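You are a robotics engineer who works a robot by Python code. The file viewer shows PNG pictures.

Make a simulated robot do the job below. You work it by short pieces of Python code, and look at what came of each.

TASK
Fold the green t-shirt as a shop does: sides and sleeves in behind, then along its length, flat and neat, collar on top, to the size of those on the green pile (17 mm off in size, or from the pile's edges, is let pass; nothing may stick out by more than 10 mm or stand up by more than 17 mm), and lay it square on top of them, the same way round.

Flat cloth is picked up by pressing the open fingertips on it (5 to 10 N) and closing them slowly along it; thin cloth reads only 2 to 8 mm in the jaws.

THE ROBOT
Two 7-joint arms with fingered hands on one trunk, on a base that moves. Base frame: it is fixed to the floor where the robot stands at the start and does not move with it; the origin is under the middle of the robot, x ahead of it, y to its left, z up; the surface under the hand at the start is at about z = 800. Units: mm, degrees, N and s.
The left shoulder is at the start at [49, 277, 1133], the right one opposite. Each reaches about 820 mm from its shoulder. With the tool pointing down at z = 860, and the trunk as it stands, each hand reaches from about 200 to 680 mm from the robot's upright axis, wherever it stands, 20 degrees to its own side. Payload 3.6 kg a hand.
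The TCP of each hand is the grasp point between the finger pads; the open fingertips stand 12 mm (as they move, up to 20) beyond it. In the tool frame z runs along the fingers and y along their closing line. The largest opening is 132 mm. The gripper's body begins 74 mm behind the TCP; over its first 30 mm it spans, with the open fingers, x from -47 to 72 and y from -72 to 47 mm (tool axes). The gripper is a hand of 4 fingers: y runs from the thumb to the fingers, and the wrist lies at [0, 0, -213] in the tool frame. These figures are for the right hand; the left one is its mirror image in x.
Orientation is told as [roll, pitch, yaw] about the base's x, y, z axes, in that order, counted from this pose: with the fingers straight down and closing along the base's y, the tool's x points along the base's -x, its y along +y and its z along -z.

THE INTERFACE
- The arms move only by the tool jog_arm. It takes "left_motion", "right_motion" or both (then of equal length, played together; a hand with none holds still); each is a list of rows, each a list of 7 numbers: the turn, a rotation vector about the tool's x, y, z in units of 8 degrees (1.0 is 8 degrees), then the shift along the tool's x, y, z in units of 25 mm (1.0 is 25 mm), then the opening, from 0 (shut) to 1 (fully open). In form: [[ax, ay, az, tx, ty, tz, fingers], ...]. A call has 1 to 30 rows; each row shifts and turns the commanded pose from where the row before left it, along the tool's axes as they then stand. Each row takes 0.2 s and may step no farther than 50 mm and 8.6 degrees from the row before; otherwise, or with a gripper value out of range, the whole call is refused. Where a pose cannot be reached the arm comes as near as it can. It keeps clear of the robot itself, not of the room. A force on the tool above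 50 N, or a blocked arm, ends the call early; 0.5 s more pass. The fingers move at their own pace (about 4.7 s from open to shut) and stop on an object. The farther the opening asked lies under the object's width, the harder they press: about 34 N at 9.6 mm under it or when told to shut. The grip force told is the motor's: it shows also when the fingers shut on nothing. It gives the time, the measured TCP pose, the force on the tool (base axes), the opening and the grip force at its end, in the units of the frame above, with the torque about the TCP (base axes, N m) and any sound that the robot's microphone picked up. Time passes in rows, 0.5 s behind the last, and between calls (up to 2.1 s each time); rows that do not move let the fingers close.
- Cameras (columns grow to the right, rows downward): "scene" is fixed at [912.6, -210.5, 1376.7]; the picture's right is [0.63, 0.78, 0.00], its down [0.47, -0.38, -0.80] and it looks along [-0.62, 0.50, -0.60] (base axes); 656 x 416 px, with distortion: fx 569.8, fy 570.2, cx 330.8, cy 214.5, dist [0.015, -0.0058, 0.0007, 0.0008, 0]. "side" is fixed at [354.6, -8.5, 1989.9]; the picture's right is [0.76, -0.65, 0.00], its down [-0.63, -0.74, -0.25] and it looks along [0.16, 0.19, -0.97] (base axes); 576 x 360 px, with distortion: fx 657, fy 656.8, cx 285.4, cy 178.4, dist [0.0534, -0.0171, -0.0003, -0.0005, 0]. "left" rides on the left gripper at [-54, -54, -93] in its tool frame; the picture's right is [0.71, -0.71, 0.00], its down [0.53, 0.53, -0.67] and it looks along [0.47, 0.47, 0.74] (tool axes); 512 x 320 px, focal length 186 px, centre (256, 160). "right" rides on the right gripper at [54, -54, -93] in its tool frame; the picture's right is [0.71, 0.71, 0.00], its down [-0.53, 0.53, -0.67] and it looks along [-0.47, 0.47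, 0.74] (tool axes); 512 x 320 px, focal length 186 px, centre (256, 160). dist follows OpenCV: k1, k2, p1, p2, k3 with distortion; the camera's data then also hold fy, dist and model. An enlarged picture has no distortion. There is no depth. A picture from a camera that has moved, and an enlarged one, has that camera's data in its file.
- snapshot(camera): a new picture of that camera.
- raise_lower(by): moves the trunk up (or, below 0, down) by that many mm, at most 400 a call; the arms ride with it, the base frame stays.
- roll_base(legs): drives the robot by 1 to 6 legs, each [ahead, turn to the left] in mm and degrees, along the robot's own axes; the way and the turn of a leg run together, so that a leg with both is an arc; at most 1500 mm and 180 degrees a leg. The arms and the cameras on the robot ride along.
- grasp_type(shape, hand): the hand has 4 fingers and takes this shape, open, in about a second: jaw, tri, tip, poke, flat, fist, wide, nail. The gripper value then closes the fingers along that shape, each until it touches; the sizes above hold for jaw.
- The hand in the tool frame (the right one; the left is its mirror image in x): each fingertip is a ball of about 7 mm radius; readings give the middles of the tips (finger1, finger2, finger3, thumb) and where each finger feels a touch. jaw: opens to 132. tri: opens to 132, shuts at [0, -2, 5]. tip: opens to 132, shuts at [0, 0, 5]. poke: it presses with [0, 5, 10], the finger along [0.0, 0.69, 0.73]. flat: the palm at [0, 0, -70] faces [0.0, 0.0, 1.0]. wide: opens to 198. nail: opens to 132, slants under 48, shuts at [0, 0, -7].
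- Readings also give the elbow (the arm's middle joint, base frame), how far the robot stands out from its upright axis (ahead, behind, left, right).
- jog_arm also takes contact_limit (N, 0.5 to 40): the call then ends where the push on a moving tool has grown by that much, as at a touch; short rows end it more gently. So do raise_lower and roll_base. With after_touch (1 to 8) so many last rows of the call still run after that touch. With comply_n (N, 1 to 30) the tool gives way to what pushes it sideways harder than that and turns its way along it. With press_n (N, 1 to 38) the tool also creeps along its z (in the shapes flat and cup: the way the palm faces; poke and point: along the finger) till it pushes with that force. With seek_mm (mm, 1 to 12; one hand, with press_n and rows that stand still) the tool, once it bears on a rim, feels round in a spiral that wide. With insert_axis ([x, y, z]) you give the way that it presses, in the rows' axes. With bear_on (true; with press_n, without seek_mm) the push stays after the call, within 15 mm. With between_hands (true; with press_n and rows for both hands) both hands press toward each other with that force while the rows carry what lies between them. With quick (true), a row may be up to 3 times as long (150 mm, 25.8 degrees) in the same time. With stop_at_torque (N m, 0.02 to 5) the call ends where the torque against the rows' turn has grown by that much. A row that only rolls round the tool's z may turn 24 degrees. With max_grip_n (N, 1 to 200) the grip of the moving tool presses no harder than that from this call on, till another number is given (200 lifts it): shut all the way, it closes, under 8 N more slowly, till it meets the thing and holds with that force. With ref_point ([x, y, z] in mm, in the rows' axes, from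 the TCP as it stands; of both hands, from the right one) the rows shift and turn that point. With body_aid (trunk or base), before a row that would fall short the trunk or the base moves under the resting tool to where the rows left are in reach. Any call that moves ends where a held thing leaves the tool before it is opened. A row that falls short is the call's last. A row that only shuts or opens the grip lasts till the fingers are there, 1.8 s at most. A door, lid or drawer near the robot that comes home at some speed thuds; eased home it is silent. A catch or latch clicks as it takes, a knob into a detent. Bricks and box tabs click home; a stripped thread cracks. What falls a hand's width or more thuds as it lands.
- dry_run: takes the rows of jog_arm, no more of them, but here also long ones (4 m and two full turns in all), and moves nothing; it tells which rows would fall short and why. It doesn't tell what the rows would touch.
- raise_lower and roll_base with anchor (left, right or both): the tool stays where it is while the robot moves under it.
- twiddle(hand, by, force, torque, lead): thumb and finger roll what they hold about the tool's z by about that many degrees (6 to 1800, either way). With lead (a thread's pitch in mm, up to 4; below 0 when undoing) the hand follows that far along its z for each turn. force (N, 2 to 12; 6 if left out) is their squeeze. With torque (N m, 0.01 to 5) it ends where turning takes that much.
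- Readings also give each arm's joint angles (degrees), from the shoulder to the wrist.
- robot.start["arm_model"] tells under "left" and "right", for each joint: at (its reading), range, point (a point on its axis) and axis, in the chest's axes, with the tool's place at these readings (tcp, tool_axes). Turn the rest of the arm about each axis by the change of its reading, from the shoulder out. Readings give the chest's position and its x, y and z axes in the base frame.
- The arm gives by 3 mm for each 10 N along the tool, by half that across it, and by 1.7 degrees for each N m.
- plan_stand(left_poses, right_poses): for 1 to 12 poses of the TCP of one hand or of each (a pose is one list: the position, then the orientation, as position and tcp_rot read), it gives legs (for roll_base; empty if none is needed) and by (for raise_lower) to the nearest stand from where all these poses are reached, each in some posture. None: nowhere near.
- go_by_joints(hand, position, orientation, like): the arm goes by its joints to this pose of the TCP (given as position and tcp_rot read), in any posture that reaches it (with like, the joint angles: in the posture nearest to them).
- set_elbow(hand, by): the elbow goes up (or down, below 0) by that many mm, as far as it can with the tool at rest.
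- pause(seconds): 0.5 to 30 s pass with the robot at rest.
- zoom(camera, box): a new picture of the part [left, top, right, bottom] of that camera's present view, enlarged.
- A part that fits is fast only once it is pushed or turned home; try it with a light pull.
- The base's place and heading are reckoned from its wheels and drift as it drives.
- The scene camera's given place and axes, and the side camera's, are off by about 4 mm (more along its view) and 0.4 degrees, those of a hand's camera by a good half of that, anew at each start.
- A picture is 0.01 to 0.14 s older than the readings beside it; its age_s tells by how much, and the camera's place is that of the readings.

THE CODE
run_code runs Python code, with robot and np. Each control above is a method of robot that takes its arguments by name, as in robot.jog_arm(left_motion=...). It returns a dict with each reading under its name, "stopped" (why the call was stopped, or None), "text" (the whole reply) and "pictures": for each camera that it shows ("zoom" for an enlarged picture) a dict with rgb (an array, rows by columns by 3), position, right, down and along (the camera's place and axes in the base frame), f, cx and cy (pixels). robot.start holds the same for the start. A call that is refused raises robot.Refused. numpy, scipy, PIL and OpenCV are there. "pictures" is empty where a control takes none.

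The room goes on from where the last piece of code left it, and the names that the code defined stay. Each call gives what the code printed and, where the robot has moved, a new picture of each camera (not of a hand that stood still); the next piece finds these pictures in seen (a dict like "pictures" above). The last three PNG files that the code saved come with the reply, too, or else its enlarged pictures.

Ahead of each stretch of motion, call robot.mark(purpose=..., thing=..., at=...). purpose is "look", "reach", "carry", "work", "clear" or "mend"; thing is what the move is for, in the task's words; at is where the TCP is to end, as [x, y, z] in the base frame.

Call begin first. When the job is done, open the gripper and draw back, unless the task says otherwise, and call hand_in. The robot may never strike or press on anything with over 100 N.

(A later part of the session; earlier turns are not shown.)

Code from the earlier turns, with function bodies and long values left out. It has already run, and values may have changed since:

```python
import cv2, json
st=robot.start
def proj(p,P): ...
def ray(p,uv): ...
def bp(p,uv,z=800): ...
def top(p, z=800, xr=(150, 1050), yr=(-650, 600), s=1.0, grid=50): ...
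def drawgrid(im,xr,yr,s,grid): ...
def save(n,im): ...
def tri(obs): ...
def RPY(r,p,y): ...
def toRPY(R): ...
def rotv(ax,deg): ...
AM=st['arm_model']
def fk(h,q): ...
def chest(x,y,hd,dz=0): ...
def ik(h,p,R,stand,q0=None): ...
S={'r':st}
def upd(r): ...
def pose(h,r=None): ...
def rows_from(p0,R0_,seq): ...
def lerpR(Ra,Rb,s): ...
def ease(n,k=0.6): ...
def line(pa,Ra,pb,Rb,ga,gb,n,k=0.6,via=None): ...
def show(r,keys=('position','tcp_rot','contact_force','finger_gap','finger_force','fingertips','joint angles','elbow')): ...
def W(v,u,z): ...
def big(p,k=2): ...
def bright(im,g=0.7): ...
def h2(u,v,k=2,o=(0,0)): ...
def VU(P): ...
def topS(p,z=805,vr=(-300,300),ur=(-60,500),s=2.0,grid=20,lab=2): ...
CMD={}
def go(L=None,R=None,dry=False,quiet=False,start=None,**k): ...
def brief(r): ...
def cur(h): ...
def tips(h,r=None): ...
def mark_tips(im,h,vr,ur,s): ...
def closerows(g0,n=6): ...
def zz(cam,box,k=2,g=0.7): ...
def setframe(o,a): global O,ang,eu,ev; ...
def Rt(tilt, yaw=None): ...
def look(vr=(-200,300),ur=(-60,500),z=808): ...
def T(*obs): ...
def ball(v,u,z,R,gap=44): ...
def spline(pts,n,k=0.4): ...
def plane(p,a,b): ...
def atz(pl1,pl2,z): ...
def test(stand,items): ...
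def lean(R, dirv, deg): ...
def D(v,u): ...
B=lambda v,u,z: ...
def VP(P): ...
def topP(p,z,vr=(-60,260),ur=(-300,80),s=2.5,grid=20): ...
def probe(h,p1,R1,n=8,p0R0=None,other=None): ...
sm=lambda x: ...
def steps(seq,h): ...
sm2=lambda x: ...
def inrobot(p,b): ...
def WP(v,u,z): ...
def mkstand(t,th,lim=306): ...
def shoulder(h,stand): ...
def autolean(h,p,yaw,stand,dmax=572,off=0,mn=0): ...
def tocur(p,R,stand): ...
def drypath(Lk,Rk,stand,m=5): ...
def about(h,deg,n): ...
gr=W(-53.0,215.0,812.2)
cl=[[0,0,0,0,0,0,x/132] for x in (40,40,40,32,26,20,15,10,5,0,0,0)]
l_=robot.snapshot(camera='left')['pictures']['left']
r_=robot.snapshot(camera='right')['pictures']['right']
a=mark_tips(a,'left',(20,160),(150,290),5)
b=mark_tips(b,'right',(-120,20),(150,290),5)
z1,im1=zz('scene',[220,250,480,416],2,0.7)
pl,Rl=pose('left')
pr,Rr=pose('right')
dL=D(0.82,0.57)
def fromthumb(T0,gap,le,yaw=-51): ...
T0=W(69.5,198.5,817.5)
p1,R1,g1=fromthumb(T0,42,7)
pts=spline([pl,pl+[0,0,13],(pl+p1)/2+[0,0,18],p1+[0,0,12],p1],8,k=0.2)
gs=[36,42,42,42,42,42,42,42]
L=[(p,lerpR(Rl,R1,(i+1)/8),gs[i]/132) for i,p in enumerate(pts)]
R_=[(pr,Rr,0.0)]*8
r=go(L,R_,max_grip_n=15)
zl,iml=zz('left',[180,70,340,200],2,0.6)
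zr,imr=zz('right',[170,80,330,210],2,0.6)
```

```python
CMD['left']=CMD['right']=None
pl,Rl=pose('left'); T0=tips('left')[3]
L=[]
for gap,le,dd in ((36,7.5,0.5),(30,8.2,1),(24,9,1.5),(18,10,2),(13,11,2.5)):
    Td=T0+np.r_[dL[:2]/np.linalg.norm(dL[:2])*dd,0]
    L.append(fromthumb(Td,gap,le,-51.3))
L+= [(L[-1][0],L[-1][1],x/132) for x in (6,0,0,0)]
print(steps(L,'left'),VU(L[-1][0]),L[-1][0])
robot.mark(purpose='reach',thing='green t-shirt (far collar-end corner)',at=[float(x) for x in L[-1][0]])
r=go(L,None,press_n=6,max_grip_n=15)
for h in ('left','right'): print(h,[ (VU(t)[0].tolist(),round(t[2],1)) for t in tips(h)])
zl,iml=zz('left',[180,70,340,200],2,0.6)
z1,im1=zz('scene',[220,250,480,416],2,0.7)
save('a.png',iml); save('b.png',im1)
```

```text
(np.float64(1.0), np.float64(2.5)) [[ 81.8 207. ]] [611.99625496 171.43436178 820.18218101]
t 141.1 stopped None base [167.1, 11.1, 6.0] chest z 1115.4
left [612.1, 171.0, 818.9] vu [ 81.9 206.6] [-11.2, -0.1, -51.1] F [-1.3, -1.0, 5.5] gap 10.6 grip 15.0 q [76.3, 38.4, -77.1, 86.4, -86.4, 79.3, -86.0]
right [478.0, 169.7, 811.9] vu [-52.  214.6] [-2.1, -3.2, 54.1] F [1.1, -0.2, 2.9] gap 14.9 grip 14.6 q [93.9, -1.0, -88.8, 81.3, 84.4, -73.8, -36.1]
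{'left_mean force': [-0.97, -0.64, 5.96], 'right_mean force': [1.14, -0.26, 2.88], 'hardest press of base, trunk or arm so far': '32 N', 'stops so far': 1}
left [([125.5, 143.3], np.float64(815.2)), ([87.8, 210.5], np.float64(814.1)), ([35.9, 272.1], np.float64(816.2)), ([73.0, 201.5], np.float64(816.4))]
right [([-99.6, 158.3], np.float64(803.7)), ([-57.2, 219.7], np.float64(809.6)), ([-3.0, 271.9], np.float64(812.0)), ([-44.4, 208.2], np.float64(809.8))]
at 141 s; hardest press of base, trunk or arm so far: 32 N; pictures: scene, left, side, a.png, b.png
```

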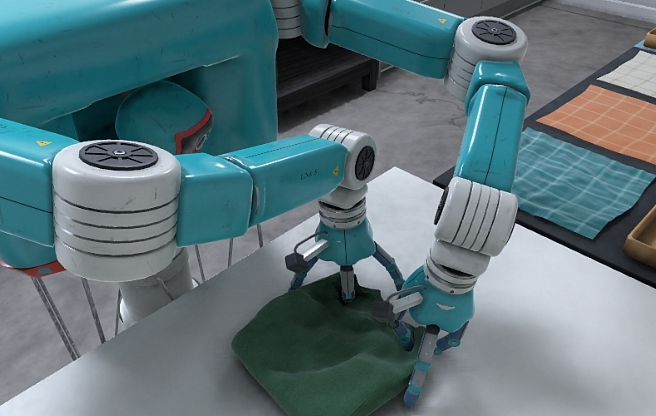

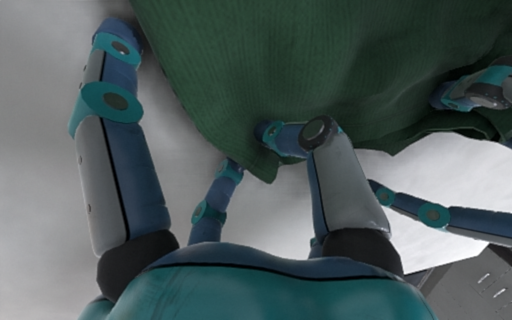

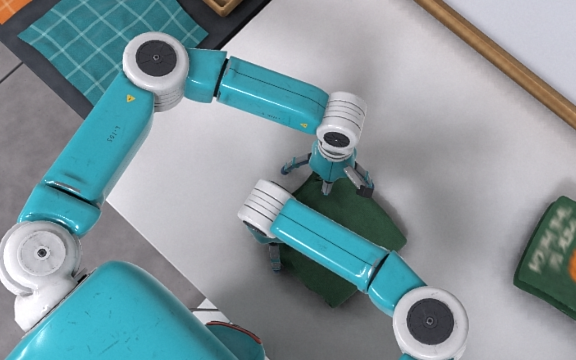

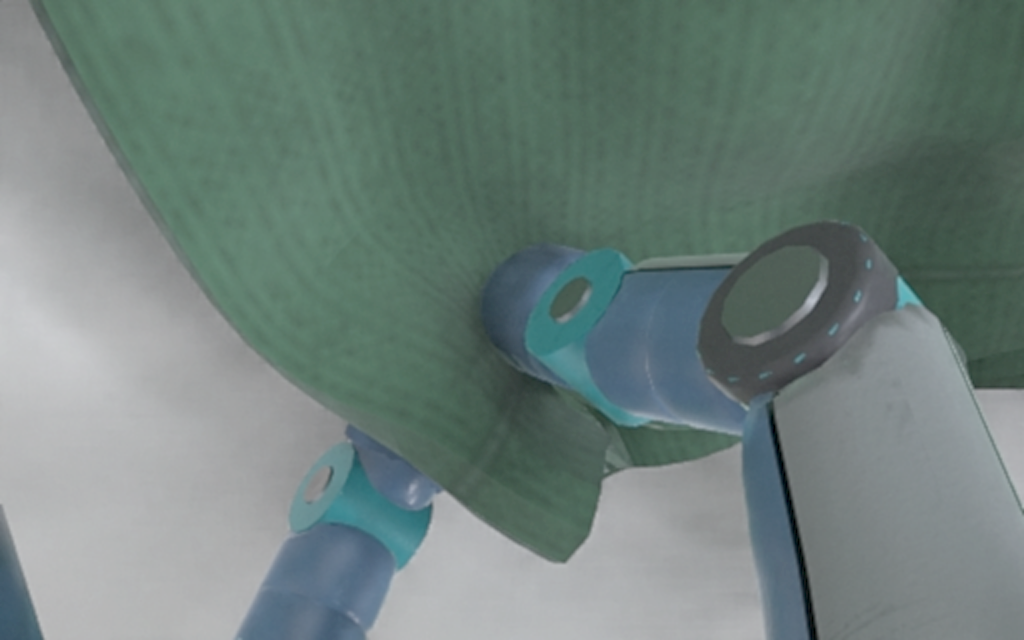

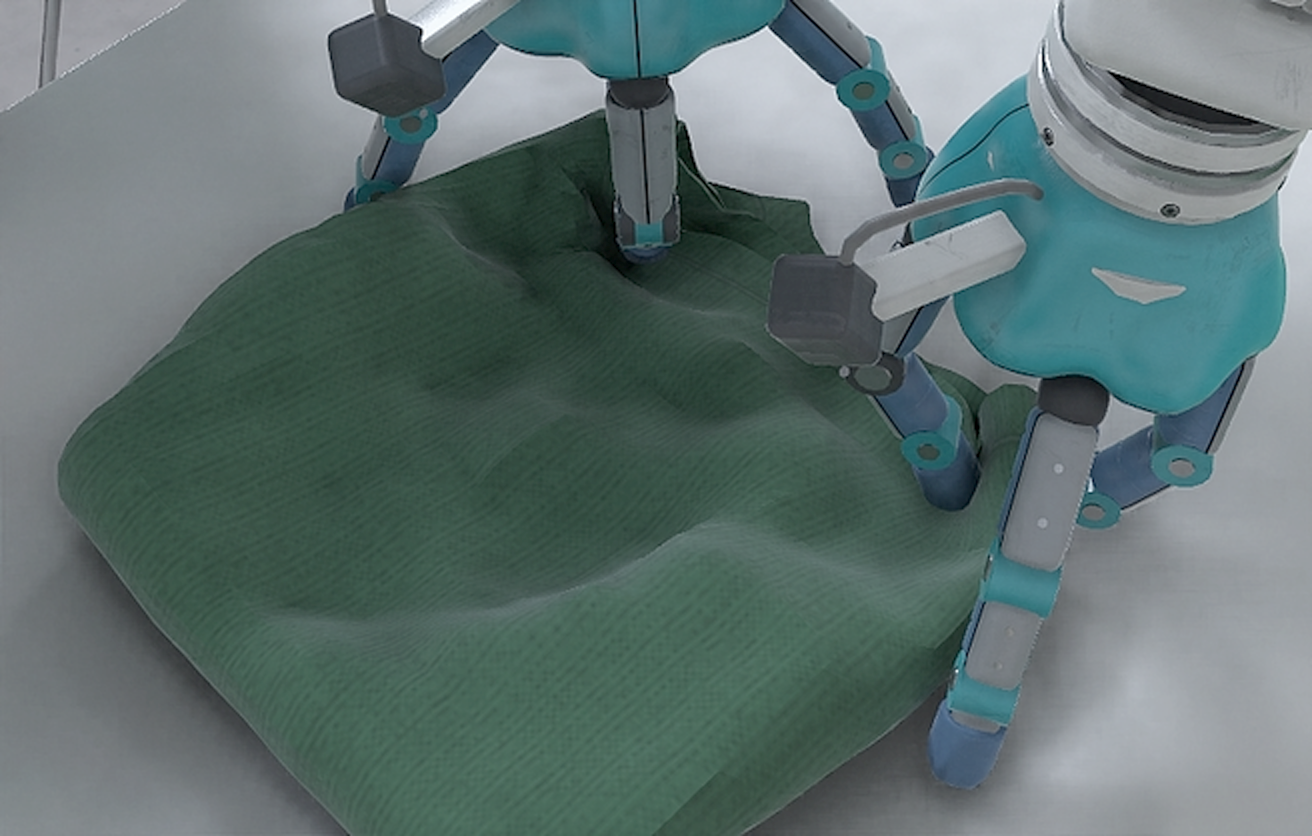

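```python
CMD['left']=CMD['right']=None
pl,Rl=pose('left'); pr,Rr=pose('right')
gl=W(83,172,819+68); gr=W(-50,175,812+69)
L=line(pl,Rl,gl,lean(RPY(0,0,-51),dL,4),0,0,8,via=pl+[0,0,30]); R_=line(pr,Rr,gr,lean(RPY(0,0,54),D(-1,0),3),0,0,8,via=pr+[0,0,30])
print(steps(L,'left'),steps(R_,'right'))
robot.mark(purpose='carry',thing='folded green t-shirt',at=[float(x) for x in gr])
r=go(L,R_,max_grip_n=15)
l_=robot.snapshot(camera='left')['pictures']['left']; r_=robot.snapshot(camera='right')['pictures']['right']
save('a.png',np.vstack([bright(big(l_,2),0.6),bright(big(r_,2),0.6)]))
z1,im1=zz('scene',[200,220,480,400],2,0.7); save('b.png',im1)
```

```text
(np.float64(1.2), np.float64(13.2)) (np.float64(0.2), np.float64(13.9))
t 143.2 stopped None base [167.1, 11.1, 6.0] chest z 1115.4
left [616.2, 136.9, 884.3] vu [ 83.6 172.3] [-3.8, 0.3, -51.0] F [-0.8, 0.1, 0.0] gap 10.1 grip 15.3 q [85.1, 35.7, -76.2, 90.4, -87.6, 84.6, -76.0]
right [483.1, 131.0, 879.9] vu [-49.6 175.7] [-2.3, -2.1, 54.0] F [0.6, 0.2, -0.1] gap 14.2 grip 14.3 q [98.1, 8.9, -82.9, 93.3, 89.1, -79.9, -34.1]
{'hardest press of base, trunk or arm so far': '32 N', 'stops so far': 1}
at 145 s; hardest press of base, trunk or arm so far: 32 N; pictures: scene, right, left, side, a.png, b.png
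```

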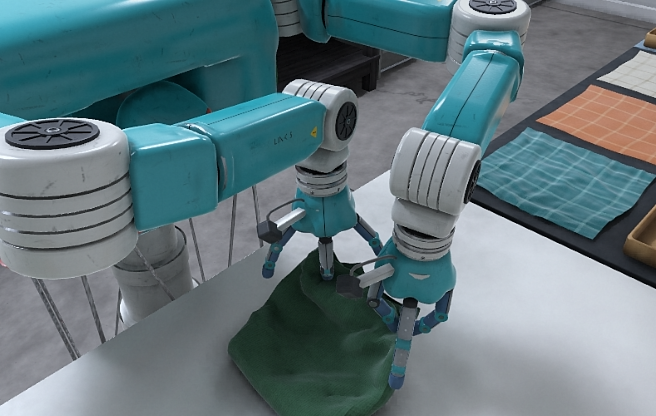

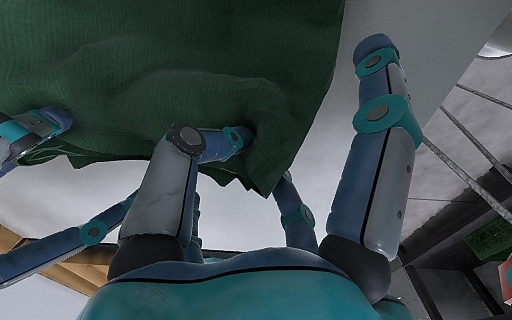

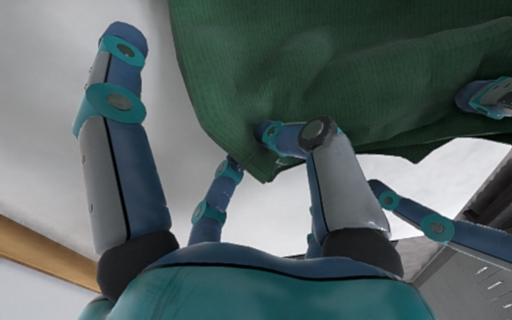

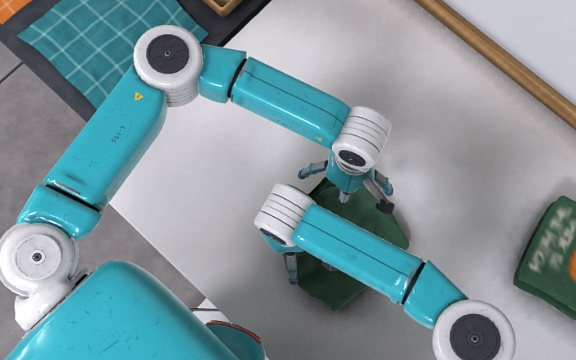

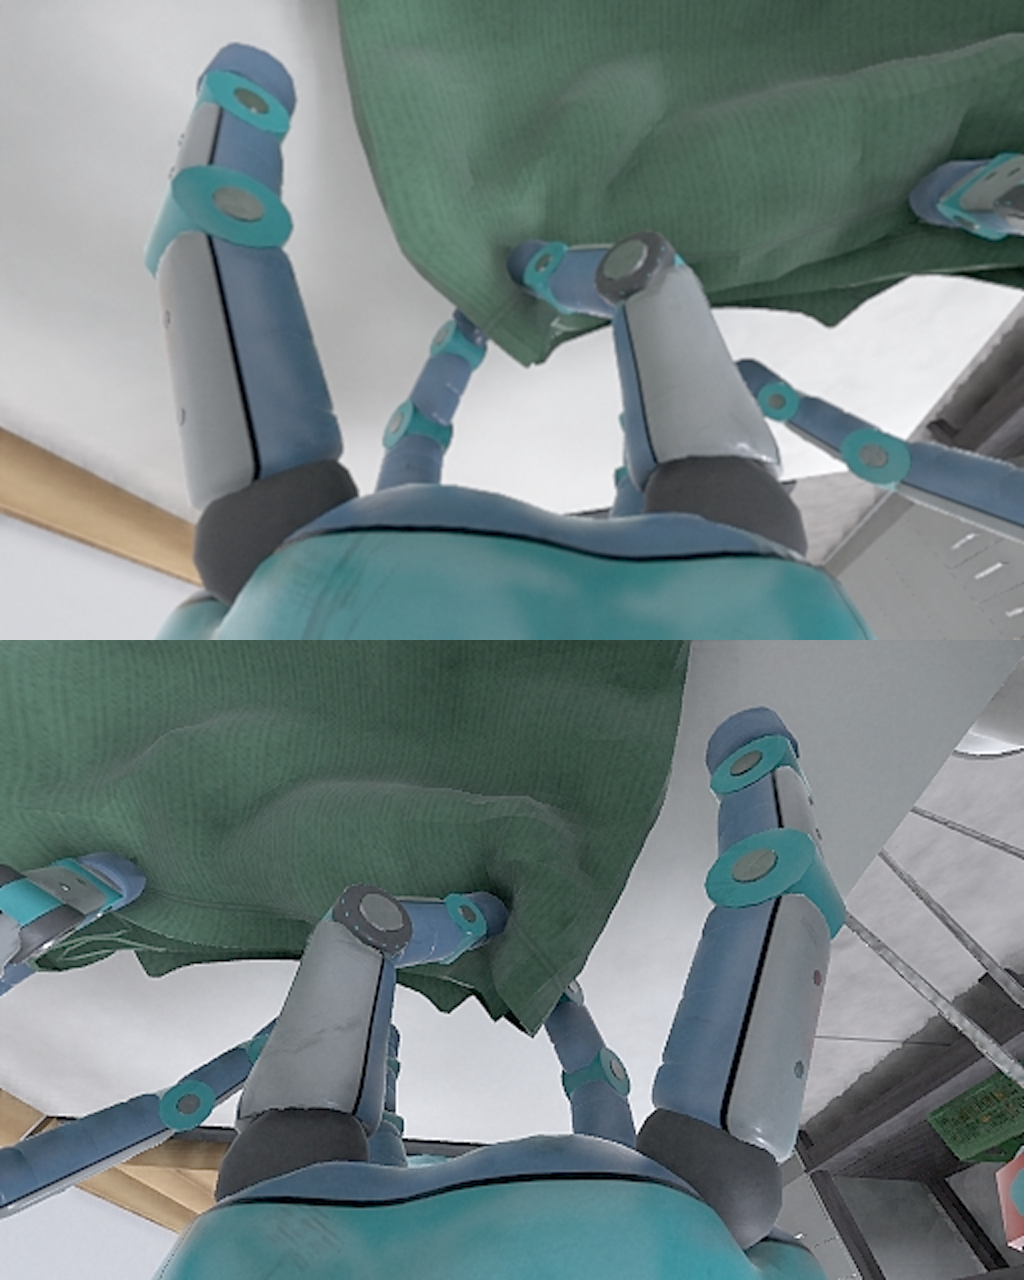

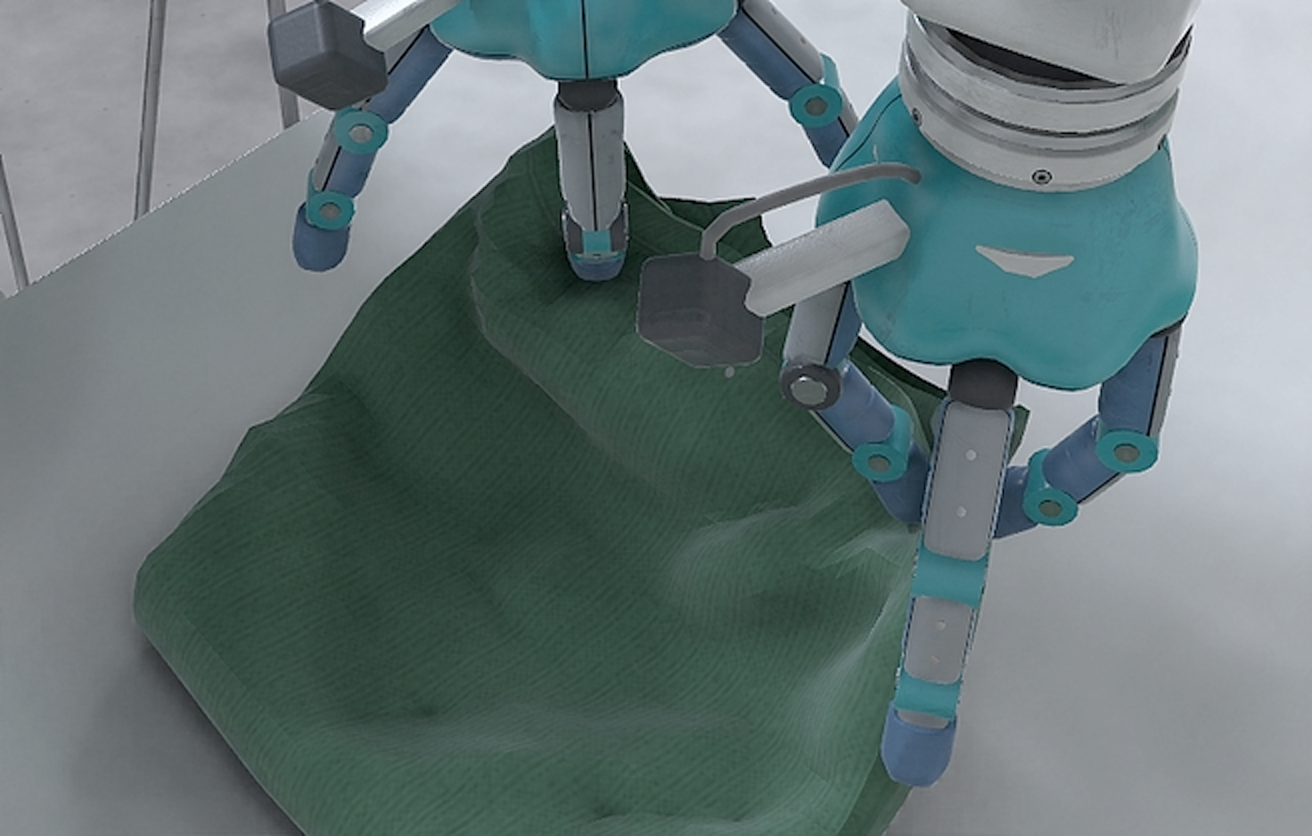

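```python
z1,a=zz('right',[0,90,130,190],2,0.5)
z2,b=zz('left',[380,60,512,170],2,0.5)
save('a.png',np.vstack([a,b]))
z3,c=zz('right',[180,110,310,210],2,0.5)
z4,d=zz('left',[200,110,330,200],2,0.5)
save('b.png',np.vstack([c,d]))
```

```text
at 148 s; hardest press of base, trunk or arm so far: 32 N; pictures: a.png, b.png
```

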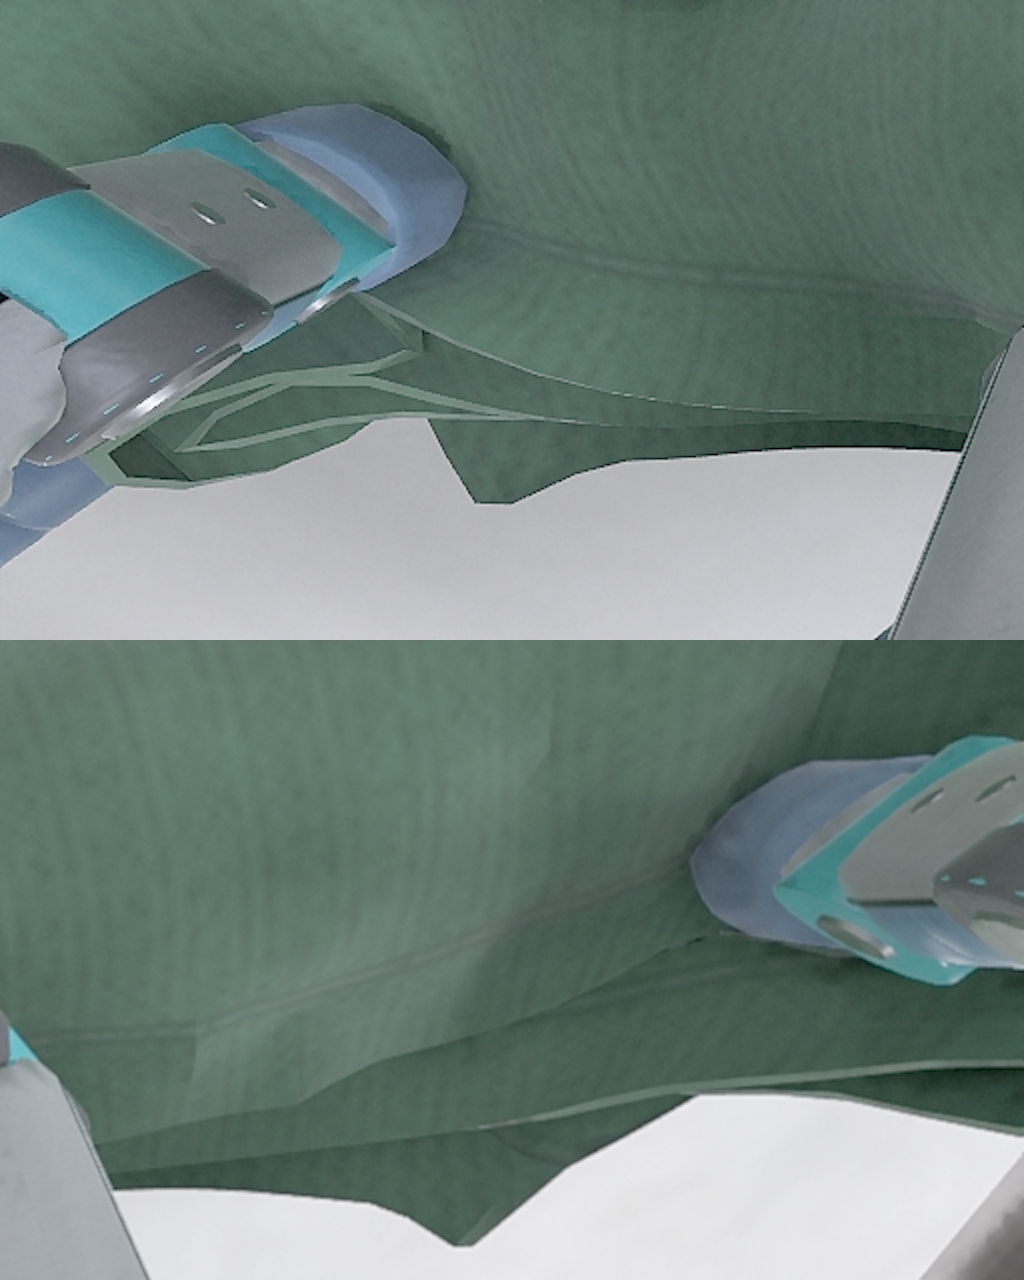

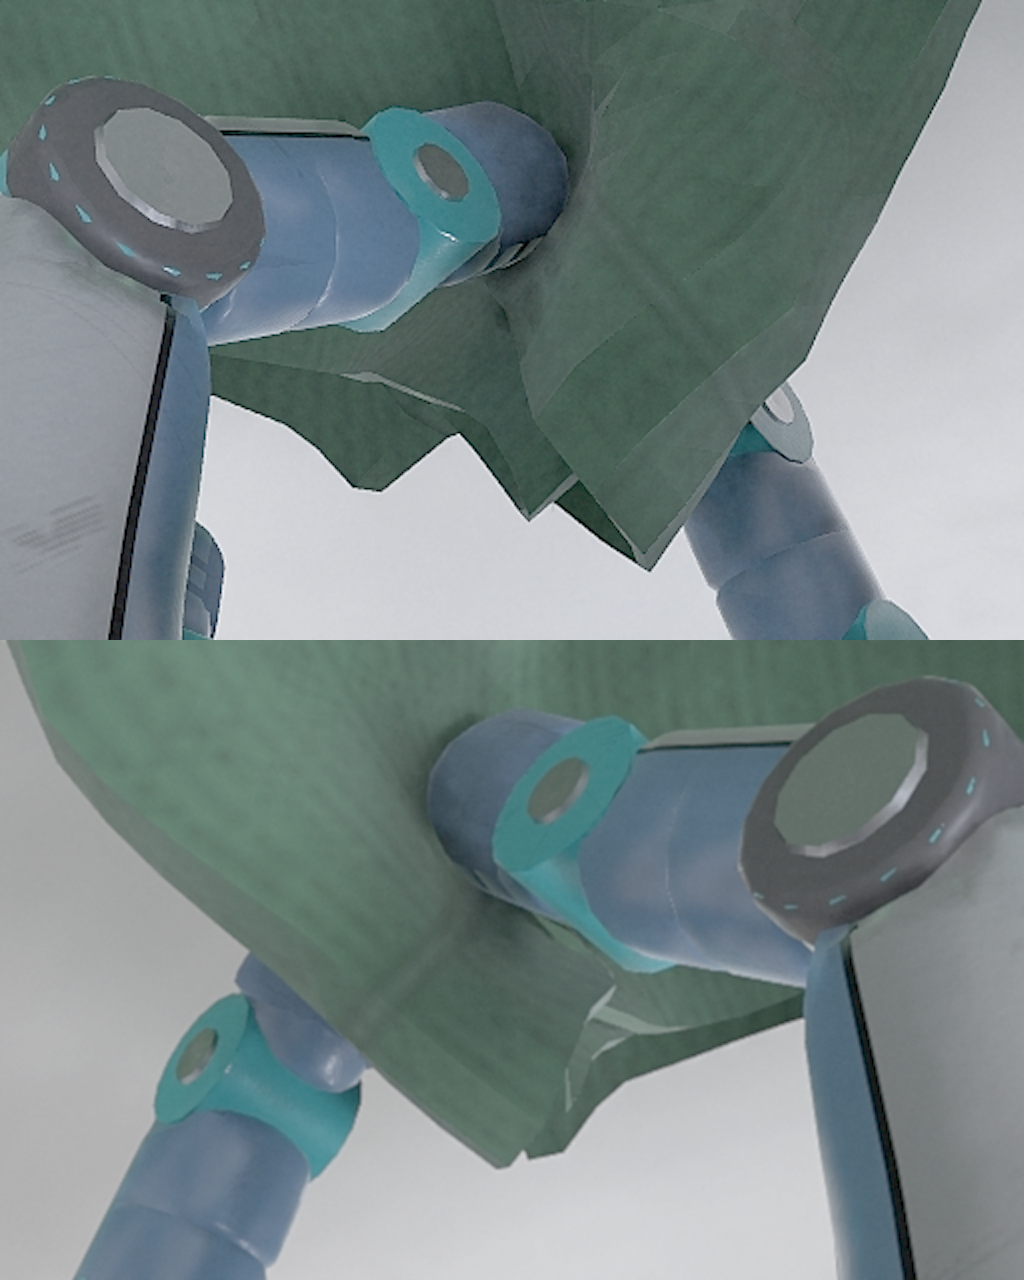

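```python
print('near neck',T((z2,(465,605)),(z3,(370,488))))
P=bp(z1,h2(490,500),875); print('far neck at z875',VU(P))
P=bp(z1,h2(490,500),830); print('far neck at z830',VU(P))
for h in ('left','right'): print(h,AM[h]['range'],np.round(AM[h]['point'],0).tolist())
print(S['r']['left_fingertips'],S['r']['right_fingertips'])
```

```text
near neck ([-27.0, 208.4], np.float64(883.5), [(np.float64(-0.3), np.float64(-0.8)), (np.float64(-0.1), np.float64(0.9))])
far neck at z875 [[ 89.6 214. ]]
far neck at z830 [[153.  266.9]]
left [[-66.0, 170.0], [-23.0, 147.0], [-147.0, 147.0], [2.0, 144.0], [-164.0, 164.0], [-115.0, 115.0], [-172.0, 172.0]] [[19.0, 214.0, 2.0], [39.0, 277.0, 18.0], [82.0, 358.0, 38.0], [208.0, 531.0, 91.0], [286.0, 479.0, 114.0], [409.0, 330.0, 144.0], [411.0, 329.0, 89.0]]
right [[-66.0, 170.0], [-23.0, 147.0], [-147.0, 147.0], [2.0, 144.0], [-164.0, 164.0], [-115.0, 115.0], [-172.0, 172.0]] [[19.0, -215.0, 2.0], [37.0, -274.0, 29.0], [120.0, -283.0, 72.0], [315.0, -275.0, 174.0], [360.0, -193.0, 198.0], [401.0, -3.0, 220.0], [404.0, -3.0, 166.0]]
[[-76.2, 0.5, 3.3], [-0.1, 7.9, 3.3], [74.5, -0.2, 4.6], [0.9, -9.5, 4.4]] [[74.1, 0.6, 4.1], [-0.3, 5.8, 2.1], [-75.2, -0.7, 4.1], [-0.3, -9.2, 2.9]]
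at 148 s; hardest press of base, trunk or arm so far: 32 N; pictures: none, as the robot has not moved
```

```python
def bestlean(h,p,stand,dmax=572,azmax=34,dz=0):
    sh=shoulder(h,stand)+[0,0,dz]; best=None
    sg=1 if h=='right' else -1
    for le in np.arange(0,91,1.):
        a=np.radians(np.arange(0,360,3.)); s=213*np.sin(np.radians(le))
        w=p+np.c_[s*np.cos(a),s*np.sin(a),np.full_like(a,213*np.cos(np.radians(le)))]
        d=w-sh; dist=np.linalg.norm(d,axis=1)
        az=sg*((np.degrees(np.arctan2(d[:,1],d[:,0]))-stand[2]+180)%360-180)
        al=np.degrees(np.arccos(np.clip((313.5**2+dist**2-289**2)/(2*313.5*dist),-1,1)))
        ok=(dist<=dmax)&(az-al<=azmax-17)
        if ok.any(): return le,int(np.degrees(a[ok]).mean()-19.5)
    return 99,0
for th in (-8,-12,-16,-20,-24,-28):
    for t in (-200,-250,-300,-350,-400):
        stn=mkstand(t,th)
        print(th,t,np.round(stn),'L',bestlean('left',WP(158,8,1050),stn),bestlean('left',WP(158,-176,885),stn),'R',bestlean('right',WP(27,8,1045),stn),bestlean('right',WP(27,-176,880),stn))
```

```text
-8 -200 [ 188. -181.   -2.] L (np.float64(30.0), 142) (99, 0) R (np.float64(12.0), 190) (np.float64(9.0), 171)
-8 -250 [ 194. -230.   -2.] L (np.float64(25.0), 145) (99, 0) R (np.float64(17.0), 199) (np.float64(11.0), 177)
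-8 -300 [ 199. -280.   -2.] L (np.float64(20.0), 150) (np.float64(64.0), 136) R (np.float64(27.0), 214) (np.float64(14.0), 181)
-8 -350 [ 205. -330.   -2.] L (np.float64(17.0), 154) (np.float64(47.0), 141) R (np.float64(38.0), 220) (np.float64(18.0), 186)
-8 -400 [ 210. -380.   -2.] L (np.float64(15.0), 159) (np.float64(39.0), 144) R (np.float64(53.0), 225) (np.float64(23.0), 189)
-12 -200 [ 180. -182.   -6.] L (np.float64(27.0), 142) (99, 0) R (np.float64(19.0), 192) (np.float64(17.0), 172)
-12 -250 [ 186. -231.   -6.] L (np.float64(21.0), 145) (99, 0) R (np.float64(26.0), 208) (np.float64(18.0), 177)
-12 -300 [ 191. -281.   -6.] L (np.float64(17.0), 150) (np.float64(53.0), 138) R (np.float64(36.0), 214) (np.float64(21.0), 181)
-12 -350 [ 196. -331.   -6.] L (np.float64(14.0), 154) (np.float64(42.0), 141) R (np.float64(49.0), 219) (np.float64(26.0), 186)
-12 -400 [ 202. -380.   -6.] L (np.float64(12.0), 159) (np.float64(34.0), 145) R (np.float64(71.0), 223) (np.float64(31.0), 189)
-16 -200 [ 173. -182.  -10.] L (np.float64(23.0), 142) (99, 0) R (np.float64(26.0), 199) (np.float64(25.0), 172)
-16 -250 [ 178. -232.  -10.] L (np.float64(18.0), 145) (np.float64(64.0), 133) R (np.float64(35.0), 210) (np.float64(26.0), 175)
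-16 -300 [ 184. -282.  -10.] L (np.float64(14.0), 151) (np.float64(46.0), 138) R (np.float64(47.0), 214) (np.float64(30.0), 180)
-16 -350 [ 189. -332.  -10.] L (np.float64(11.0), 156) (np.float64(37.0), 141) R (np.float64(64.0), 219) (np.float64(34.0), 183)
-16 -400 [ 194. -381.  -10.] L (np.float64(9.0), 160) (np.float64(30.0), 145) R (99, 0) (np.float64(42.0), 198)
-20 -200 [ 166. -183.  -14.] L (np.float64(19.0), 142) (99, 0) R (np.float64(35.0), 205) (np.float64(33.0), 171)
-20 -250 [ 172. -233.  -14.] L (np.float64(14.0), 147) (np.float64(52.0), 135) R (np.float64(46.0), 208) (np.float64(35.0), 175)
-20 -300 [ 177. -283.  -14.] L (np.float64(11.0), 150) (np.float64(40.0), 138) R (np.float64(61.0), 213) (np.float64(39.0), 180)
-20 -350 [ 182. -332.  -14.] L (np.float64(8.0), 156) (np.float64(32.0), 142) R (99, 0) (np.float64(45.0), 190)
-20 -400 [ 188. -382.  -14.] L (np.float64(6.0), 162) (np.float64(26.0), 145) R (99, 0) (np.float64(61.0), 201)
-24 -200 [ 160. -184.  -18.] L (np.float64(16.0), 142) (np.float64(62.0), 132) R (np.float64(46.0), 204) (np.float64(43.0), 171)
-24 -250 [ 166. -233.  -18.] L (np.float64(11.0), 147) (np.float64(45.0), 135) R (np.float64(59.0), 208) (np.float64(45.0), 174)
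-24 -300 [ 171. -283.  -18.] L (np.float64(7.0), 151) (np.float64(35.0), 138) R (99, 0) (np.float64(50.0), 183)
-24 -350 [ 176. -333.  -18.] L (np.float64(4.0), 157) (np.float64(27.0), 142) R (99, 0) (np.float64(67.0), 196)
-24 -400 [ 182. -383.  -18.] L (np.float64(3.0), 162) (np.float64(21.0), 145) R (99, 0) (99, 0)
-28 -200 [ 155. -184.  -22.] L (np.float64(12.0), 144) (np.float64(51.0), 132) R (np.float64(59.0), 204) (np.float64(55.0), 169)
-28 -250 [ 161. -234.  -22.] L (np.float64(7.0), 148) (np.float64(38.0), 135) R (99, 0) (np.float64(60.0), 177)
-28 -300 [ 166. -284.  -22.] L (np.float64(4.0), 153) (np.float64(30.0), 139) R (99, 0) (99, 0)
-28 -350 [ 171. -333.  -22.] L (np.float64(1.0), 157) (np.float64(23.0), 144) R (99, 0) (99, 0)
-28 -400 [ 177. -383.  -22.] L (np.float64(0.0), 159) (np.float64(17.0), 147) R (99, 0) (99, 0)
at 148 s; hardest press of base, trunk or arm so far: 32 N; pictures: none, as the robot has not moved
```

```python
b=S['r']['robot x, y, heading']; sh=shoulder('left',b); print(sh)
for dist in (560,590,620,650,700,760):
    p=sh+dist*np.r_[np.cos(np.radians(6)),np.sin(np.radians(6)),0]; p[2]=885
    r=robot.plan_stand(left_poses=[[float(x) for x in p]+[0,0,0]])
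    print(dist,r['text'][:200].replace('\n',' | '))
```

```text
[ 189.02452744  292.63400992 1133.569     ]
560 legs: [[75.0, 0.0]] | by: -100.0
590 legs: [[75.0, 0.0], [0.0, -15.0]] | by: 0.0
620 legs: [[75.0, 0.0], [0.0, -15.0]] | by: 0.0
650 legs: [[75.0, 0.0], [0.0, -30.0]] | by: 0.0
700 legs: [[0.0, 45.0], [106.1, 0.0], [0.0, -75.0]] | by: 0.0
760 legs: [[0.0, 45.0], [106.1, 0.0], [0.0, -105.0]] | by: 0.0
at 152 s; hardest press of base, trunk or arm so far: 32 N; pictures: scene, side
```

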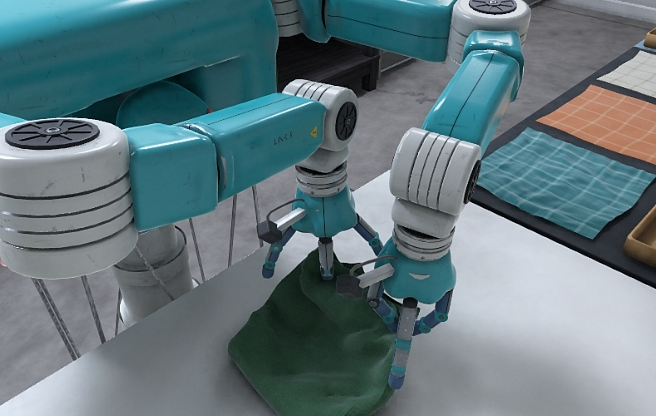

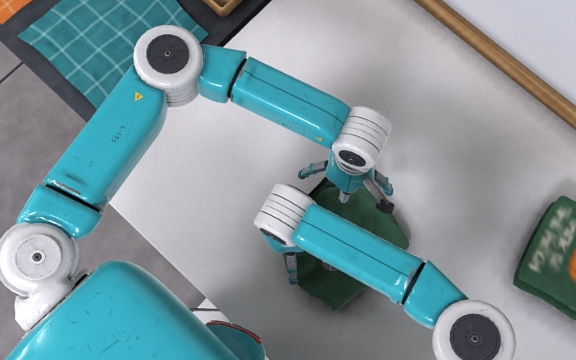

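```python
z1=robot.zoom(camera='scene',box=[0,120,300,400])['pictures']['zoom']
im=bright(big(z1,2),0.75).copy()
hd=np.radians(6); f_=np.array([np.cos(hd),np.sin(hd),0]); l2=np.array([-np.sin(hd),np.cos(hd),0]); B=np.array([167.1,11.1,0])
def pp(P): u=proj(z1,np.array(P,float)); return (int((u[0]+0.5)*2),int((u[1]+0.5)*2))
for z in (600,700,800,900):
    cv2.circle(im,pp(B+[0,0,z]),4,(255,255,0),-1); cv2.putText(im,str(z),pp(B+[0,0,z]),0,0.5,(255,255,0),1)
for z,c in ((800,(255,0,0)),):
    q=[B+a*f_+b*l2+[0,0,z] for a,b in ((120,-140),(120,140),(-120,140),(-120,-140))]
    for i in range(4): cv2.line(im,pp(q[i]),pp(q[(i+1)%4]),c,1)
save('a.png',im)
print({k:v for k,v in st.items() if k not in ('pictures','arm_model','text')})
```

```text
{'stopped': None, 't': 0.0, 'left_position': [425.1, 327.6, 1028.5], 'left_tcp_rot': [-0.5, 0.0, 0.2], 'left_contact_force': [0.0, 0.0, 0.0], 'left_torque': [0.0, 0.0, 0.0], 'left_finger_gap': 132.0, 'left_finger_force': 0.1, 'left_shape': 'jaw', 'left_fingertips': [[-73.3, 0.1, 4.7], [-0.1, 72.5, 4.7], [73.3, 0.5, 5.2], [-0.1, -73.5, 4.5]], 'left_joint angles': [83.4, 79.4, -62.1, 109.6, -75.2, 96.9, -39.3], 'left_elbow': [220.9, 531.0, 1199.0], 'right_position': [421.5, -3.5, 1105.7], 'right_tcp_rot': [-0.2, -0.2, 0.1], 'right_contact_force': [0.0, 0.0, 0.0], 'right_torque': [0.0, 0.0, 0.0], 'right_finger_gap': 132.0, 'right_finger_force': 0.1, 'right_shape': 'jaw', 'right_fingertips': [[71.8, -0.4, 5.8], [-0.9, 72.2, 5.2], [-72.0, 0.3, 4.4], [-0.8, -72.4, 4.3]], 'right_joint angles': [115.0, 30.3, -74.2, 81.4, 114.2, -96.3, -12.7], 'right_elbow': [331.1, -275.1, 1278.0], 'trunk travel left (down, up)': [-394.0, 282.0], 'robot x, y, heading': [-2.1, -0.2, 0.1], 'stands out': [500.0, 250.0, 600.0, 350.0], 'chest position': [9.5, 0.2,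 1116.7], 'chest axes': [[0.9991, 0.0, -0.0415], [0.0, 1.0, 0.0], [0.0415, 0.0, 0.9991]]}
at 152 s; hardest press of base, trunk or arm so far: 32 N; pictures: a.png
```

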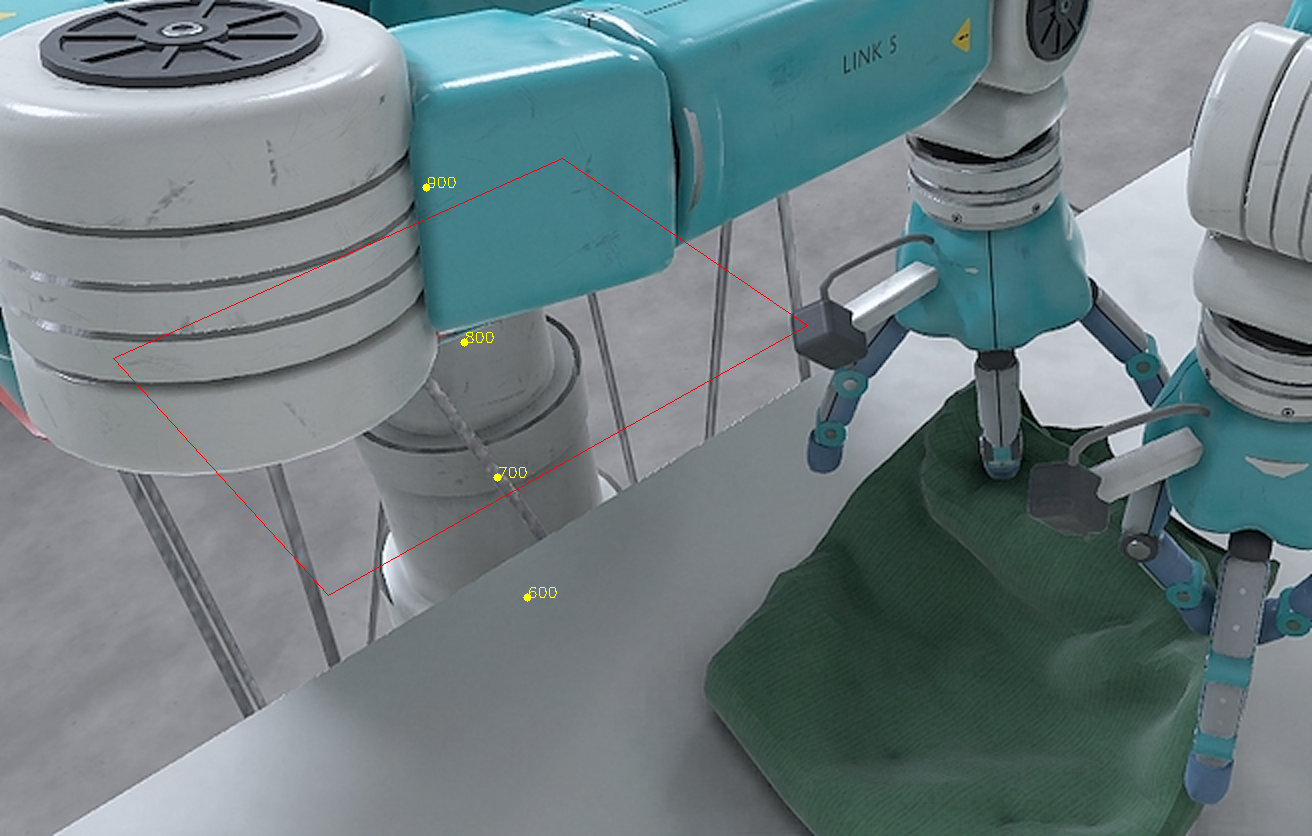

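```python
def handpts(h,p,R,sq=True,gap=12):
    m=1 if h=='right' else -1; P=[]
    def seg(a,b,ra,rb,n=4):
        for s in np.linspace(0,1,n): P.append((*((1-s)*np.array(a,float)+s*np.array(b,float)),ra+(rb-ra)*s))
    for sg in (1,-1):
        t=(0,sg*(gap+7)/2,3); j1=(0,sg*(gap/2+20),-14); j2=(0,sg*(gap/2+44),-40); b=(0,sg*37,-78)
        seg(t,j1,8,10); seg(j1,j2,10,12); seg(j2,b,12,11)
        t=(sg*75,0,4) if sq else (sg*96,0,-9); j1=(sg*73,0,-18) if sq else (sg*86,0,-28); j2=(sg*62,0,-43) if sq else (sg*68,0,-50); b=(sg*37,0,-78)
        seg(t,j1,8,10); seg(j1,j2,10,11); seg(j2,b,11,11)
    seg((0,0,-110),(0,0,-165),44,42); seg((0,0,-195),(0,0,-225),52,52,2)
    P.append((m*58,-58,-100,22))
    P=np.array(P); return p+P[:,:3]@R.T,P[:,3]
def clear(l,r,**k):
    a,ra=handpts('left',l[0],l[1],**k); b,rb=handpts('right',r[0],r[1],**k)
    d=np.linalg.norm(a[:,None]-b[None],axis=2)-ra[:,None]-rb[None]; return round(d.min(),1)
print('now',clear(pose('left'),pose('right')))
pl,Rl=pose('left'); pr,Rr=pose('right')
def ramp(i,a,b,k=0.5):
    t=np.clip((i-a)/(b-a),0,1); return (1-k)*t+k*(1-np.cos(np.pi*t))/2
def liftseq(n=30,la=0,lb=18,ra=12,rb=30,le=10,pre=8):
    L=[];R_=[]
    path=spline([[173.7,0],[105,68],[58,140],[40,215]],n,k=0.5)
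    for i in range(1,n+1):
        u,z=path[i-1]
        yl=-51+(62+51)*ramp(i,la,lb); yr=54+pre*ramp(i,0,5)+(-54-54-pre)*ramp(i,ra,rb)
        s=ramp(i,0,6,1)
        RL_=lerpR(lean(np.eye(3),dL,4),lean(np.eye(3),D(1,0),le),s)@RPY(0,0,yl)
        RR_=lean(np.eye(3),D(-1,0),3+(le-3)*s)@RPY(0,0,yr)
        L.append((W(83.6,u-1.4*(1-ramp(i,0,10)),884.3+z),RL_,0)); R_.append((W(-49.6,u+2*(1-ramp(i,0,10)),879.9+z),RR_,0))
    return L,R_
for args in [dict(),dict(pre=0),dict(ra=9,pre=0),dict(ra=9,pre=8),dict(ra=6,pre=0),dict(ra=14,pre=8,lb=17),dict(ra=12,pre=12,le=14)]:
    L,R_=liftseq(**args); print(args,steps(L,'left'),steps(R_,'right'),[int(clear(a,b)) for a,b in zip(L,R_)])
```

```text
now 25.6
{} (np.float64(8.0), np.float64(11.2)) (np.float64(8.3), np.float64(11.2)) [23, 21, 21, 21, 24, 27, 33, 25, 18, 13, 13, 16, 23, 31, 39, 33, 26, 20, 17, 17, 21, 28, 31, 25, 22, 22, 25, 29, 33, 37]
{'pre': 0} (np.float64(8.0), np.float64(11.2)) (np.float64(7.7), np.float64(11.2)) [22, 18, 14, 13, 14, 18, 24, 30, 24, 19, 18, 20, 26, 34, 34, 27, 22, 17, 17, 19, 24, 31, 29, 24, 22, 23, 26, 30, 34, 37]
{'ra': 9, 'pre': 0} (np.float64(8.0), np.float64(11.2)) (np.float64(6.6), np.float64(11.2)) [22, 18, 14, 13, 14, 18, 24, 30, 24, 21, 22, 26, 33, 32, 26, 21, 19, 18, 21, 27, 34, 28, 24, 22, 22, 24, 27, 31, 34, 37]
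{'ra': 9, 'pre': 8} (np.float64(8.0), np.float64(11.2)) (np.float64(7.1), np.float64(11.2)) [23, 21, 21, 21, 24, 27, 33, 25, 18, 16, 17, 22, 29, 36, 29, 23, 19, 17, 19, 24, 30, 30, 25, 22, 22, 24, 27, 30, 34, 37]
{'ra': 6, 'pre': 0} (np.float64(8.0), np.float64(11.2)) (np.float64(5.8), np.float64(11.2)) [22, 18, 14, 13, 14, 18, 21, 25, 29, 28, 30, 35, 33, 28, 24, 22, 22, 24, 29, 32, 27, 24, 22, 22, 23, 26, 29, 32, 35, 37]
{'ra': 14, 'pre': 8, 'lb': 17} (np.float64(8.5), np.float64(11.2)) (np.float64(9.3), np.float64(11.2)) [23, 21, 20, 21, 25, 29, 29, 21, 15, 13, 15, 20, 27, 35, 42, 43, 36, 28, 22, 17, 17, 21, 29, 29, 23, 22, 24, 28, 33, 37]
{'ra': 12, 'pre': 12, 'le': 14} (np.float64(8.0), np.float64(11.2)) (np.float64(8.5), np.float64(11.2)) [23, 23, 24, 27, 30, 33, 33, 25, 19, 15, 16, 20, 27, 34, 42, 41, 33, 26, 21, 21, 23, 29, 33, 27, 23, 23, 26, 30, 34, 38]
at 152 s; hardest press of base, trunk or arm so far: 32 N; pictures: none, as the robot has not moved
```

```python
def liftseq(n=30,la=1,lb=21,ra=9,rb=30,le=24,pre=4):
    L=[];R_=[]
    path=spline([[173.7,0,0],[140,55,-3],[105,125,-8],[50,215,0]],n,k=0.35)
    for i in range(1,n+1):
        u,z,dv=path[i-1]
        yl=-51+(62+51)*ramp(i,la,lb,0.4); yr=54+pre*ramp(i,0,5)+(-54-54-pre)*ramp(i,ra,rb,0.4)
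        ll=le*ramp(i,0,9,1)-(le-8)*ramp(i,13,26,1); lr=3+(le-3)*ramp(i,3,17,1)-(le-8)*ramp(i,22,30,1)
        RL_=lean(np.eye(3),D(1,0),ll)@lerpR(lean(np.eye(3),dL,4),np.eye(3),ramp(i,0,8))@RPY(0,0,yl)
        RR_=lean(np.eye(3),D(-1,0),lr)@RPY(0,0,yr)
        L.append((W(83.6+dv,u-1.4*(1-ramp(i,0,10)),884.3+z),RL_,0)); R_.append((W(-49.6+dv,u+2*(1-ramp(i,0,10)),879.9+z),RR_,0))
    return L,R_
L,R_=liftseq(); print(steps(L,'left'),steps(R_,'right'),[int(clear(a,b)) for a,b in zip(L,R_)])
b=S['r']['robot x, y, heading']
for h,K in (('left',L),('right',R_)):
    sh=shoulder(h,b)
    print(h,[int(np.linalg.norm(p-213*R[:,2]-sh)) for p,R,_ in K])
    # inner spread finger over the top edge
    out=[]
    for p,R,_ in K:
        c=[p+R@np.array([s*75,0,4.]) for s in (1,-1)]; c=min(c,key=lambda q:abs(VU(q)[0][0]-17))
        out.append((int(VU(c)[0][1]-VU(p)[0][1]),int(c[2]-p[2]-8)))
    print(out)
CMD['left']=CMD['right']=None
d=go(L,R_,dry=True)
```

```text
(np.float64(6.9), np.float64(9.9)) (np.float64(6.5), np.float64(9.9)) [26, 23, 20, 19, 18, 18, 21, 26, 31, 32, 31, 32, 35, 40, 45, 39, 35, 31, 30, 32, 35, 32, 27, 25, 24, 25, 26, 30, 33, 36]
left [466, 473, 483, 496, 510, 523, 534, 541, 544, 545, 546, 548, 550, 551, 551, 550, 549, 548, 546, 545, 544, 544, 544, 546, 549, 552, 557, 561, 565, 568]
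[(61, -11), (58, -9), (54, -6), (50, -1), (45, 3), (39, 8), (32, 12), (24, 16), (15, 18), (7, 18), (-1, 18), (-11, 18), (-19, 17), (-28, 16), (-35, 14), (-42, 11), (-48, 8), (-53, 5), (-57, 2), (-60, 0), (-63, -2), (-63, -4), (-63, -5), (-63, -5), (-63, -6), (-63, -6), (-63, -6), (-63, -6), (-63, -6), (-63, -6)]
right [447, 444, 440, 435, 430, 423, 415, 407, 399, 390, 382, 374, 367, 360, 355, 350, 347, 345, 343, 341, 339, 338, 338, 341, 347, 354, 361, 368, 373, 375]
[(58, -9), (58, -9), (59, -9), (60, -9), (60, -8), (60, -7), (60, -6), (60, -5), (60, -3), (57, 0), (54, 2), (50, 5), (45, 8), (39, 11), (33, 14), (26, 16), (18, 17), (10, 18), (1, 18), (-6, 18), (-15, 18), (-23, 17), (-30, 15), (-37, 12), (-44, 8), (-49, 3), (-54, 0), (-57, -3), (-61, -5), (-63, -6)]
every row is in reach
left fingertips at the last pose, as now bent (base frame): [[659.0, 83.0, 1089.0], [617.0, 19.0, 1097.0], [589.0, -51.0, 1101.0], [632.0, 11.0, 1094.0]]
right fingertips at the last pose, as now bent (base frame): [[448.0, 67.0, 1085.0], [497.0, 10.0, 1094.0], [536.0, -55.0, 1097.0], [484.0, 0.0, 1091.0]]
at 152 s; hardest press of base, trunk or arm so far: 32 N; pictures: scene, side
```

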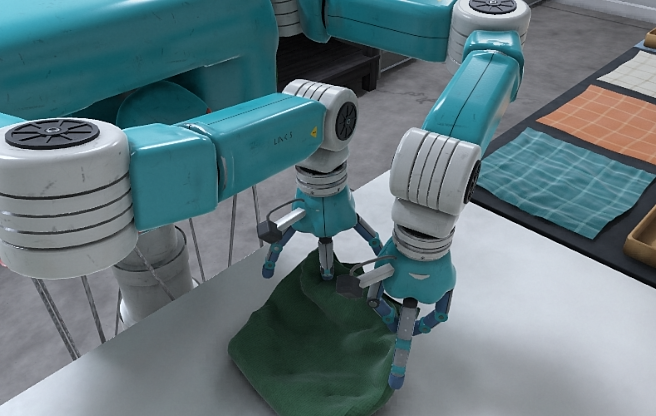

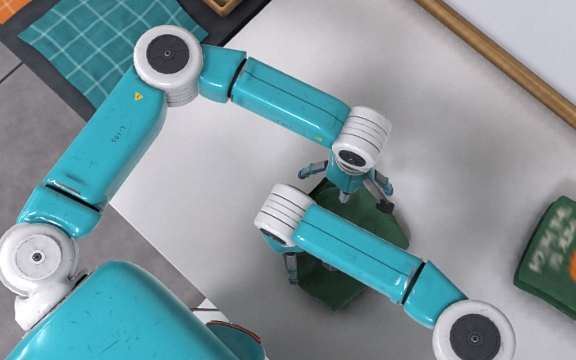

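```python
robot.mark(purpose='carry',thing='folded green t-shirt',at=[float(x) for x in R_[-1][0]])
r=go(L,R_,max_grip_n=15)
l_=robot.snapshot(camera='left')['pictures']['left']; r_=robot.snapshot(camera='right')['pictures']['right']
save('a.png',np.vstack([bright(big(l_,2),0.6),bright(big(r_,2),0.6)]))
z1,im1=zz('scene',[60,100,460,416],2,0.7); save('b.png',im1)
```

```text
t 158.2 stopped None base [167.1, 11.1, 6.0] chest z 1115.0
left [624.4, 15.3, 1099.1] vu [83.3 50.4] [6.8, 4.4, 62.2] F [-1.3, -0.2, -0.2] gap 9.6 grip 15.3 q [116.4, 16.0, -77.6, 52.5, -61.0, 102.3, 29.3]
right [491.6, 6.1, 1095.5] vu [-49.8  50.5] [6.5, -4.4, -54.4] F [1.7, 0.0, -0.5] gap 13.9 grip 15.1 q [113.8, 38.2, -66.2, 112.5, 111.2, -94.4, 71.4]
{'hardest press of base, trunk or arm so far': '32 N', 'stops so far': 1}
at 159 s; hardest press of base, trunk or arm so far: 32 N; pictures: scene, right, left, side, a.png, b.png
```

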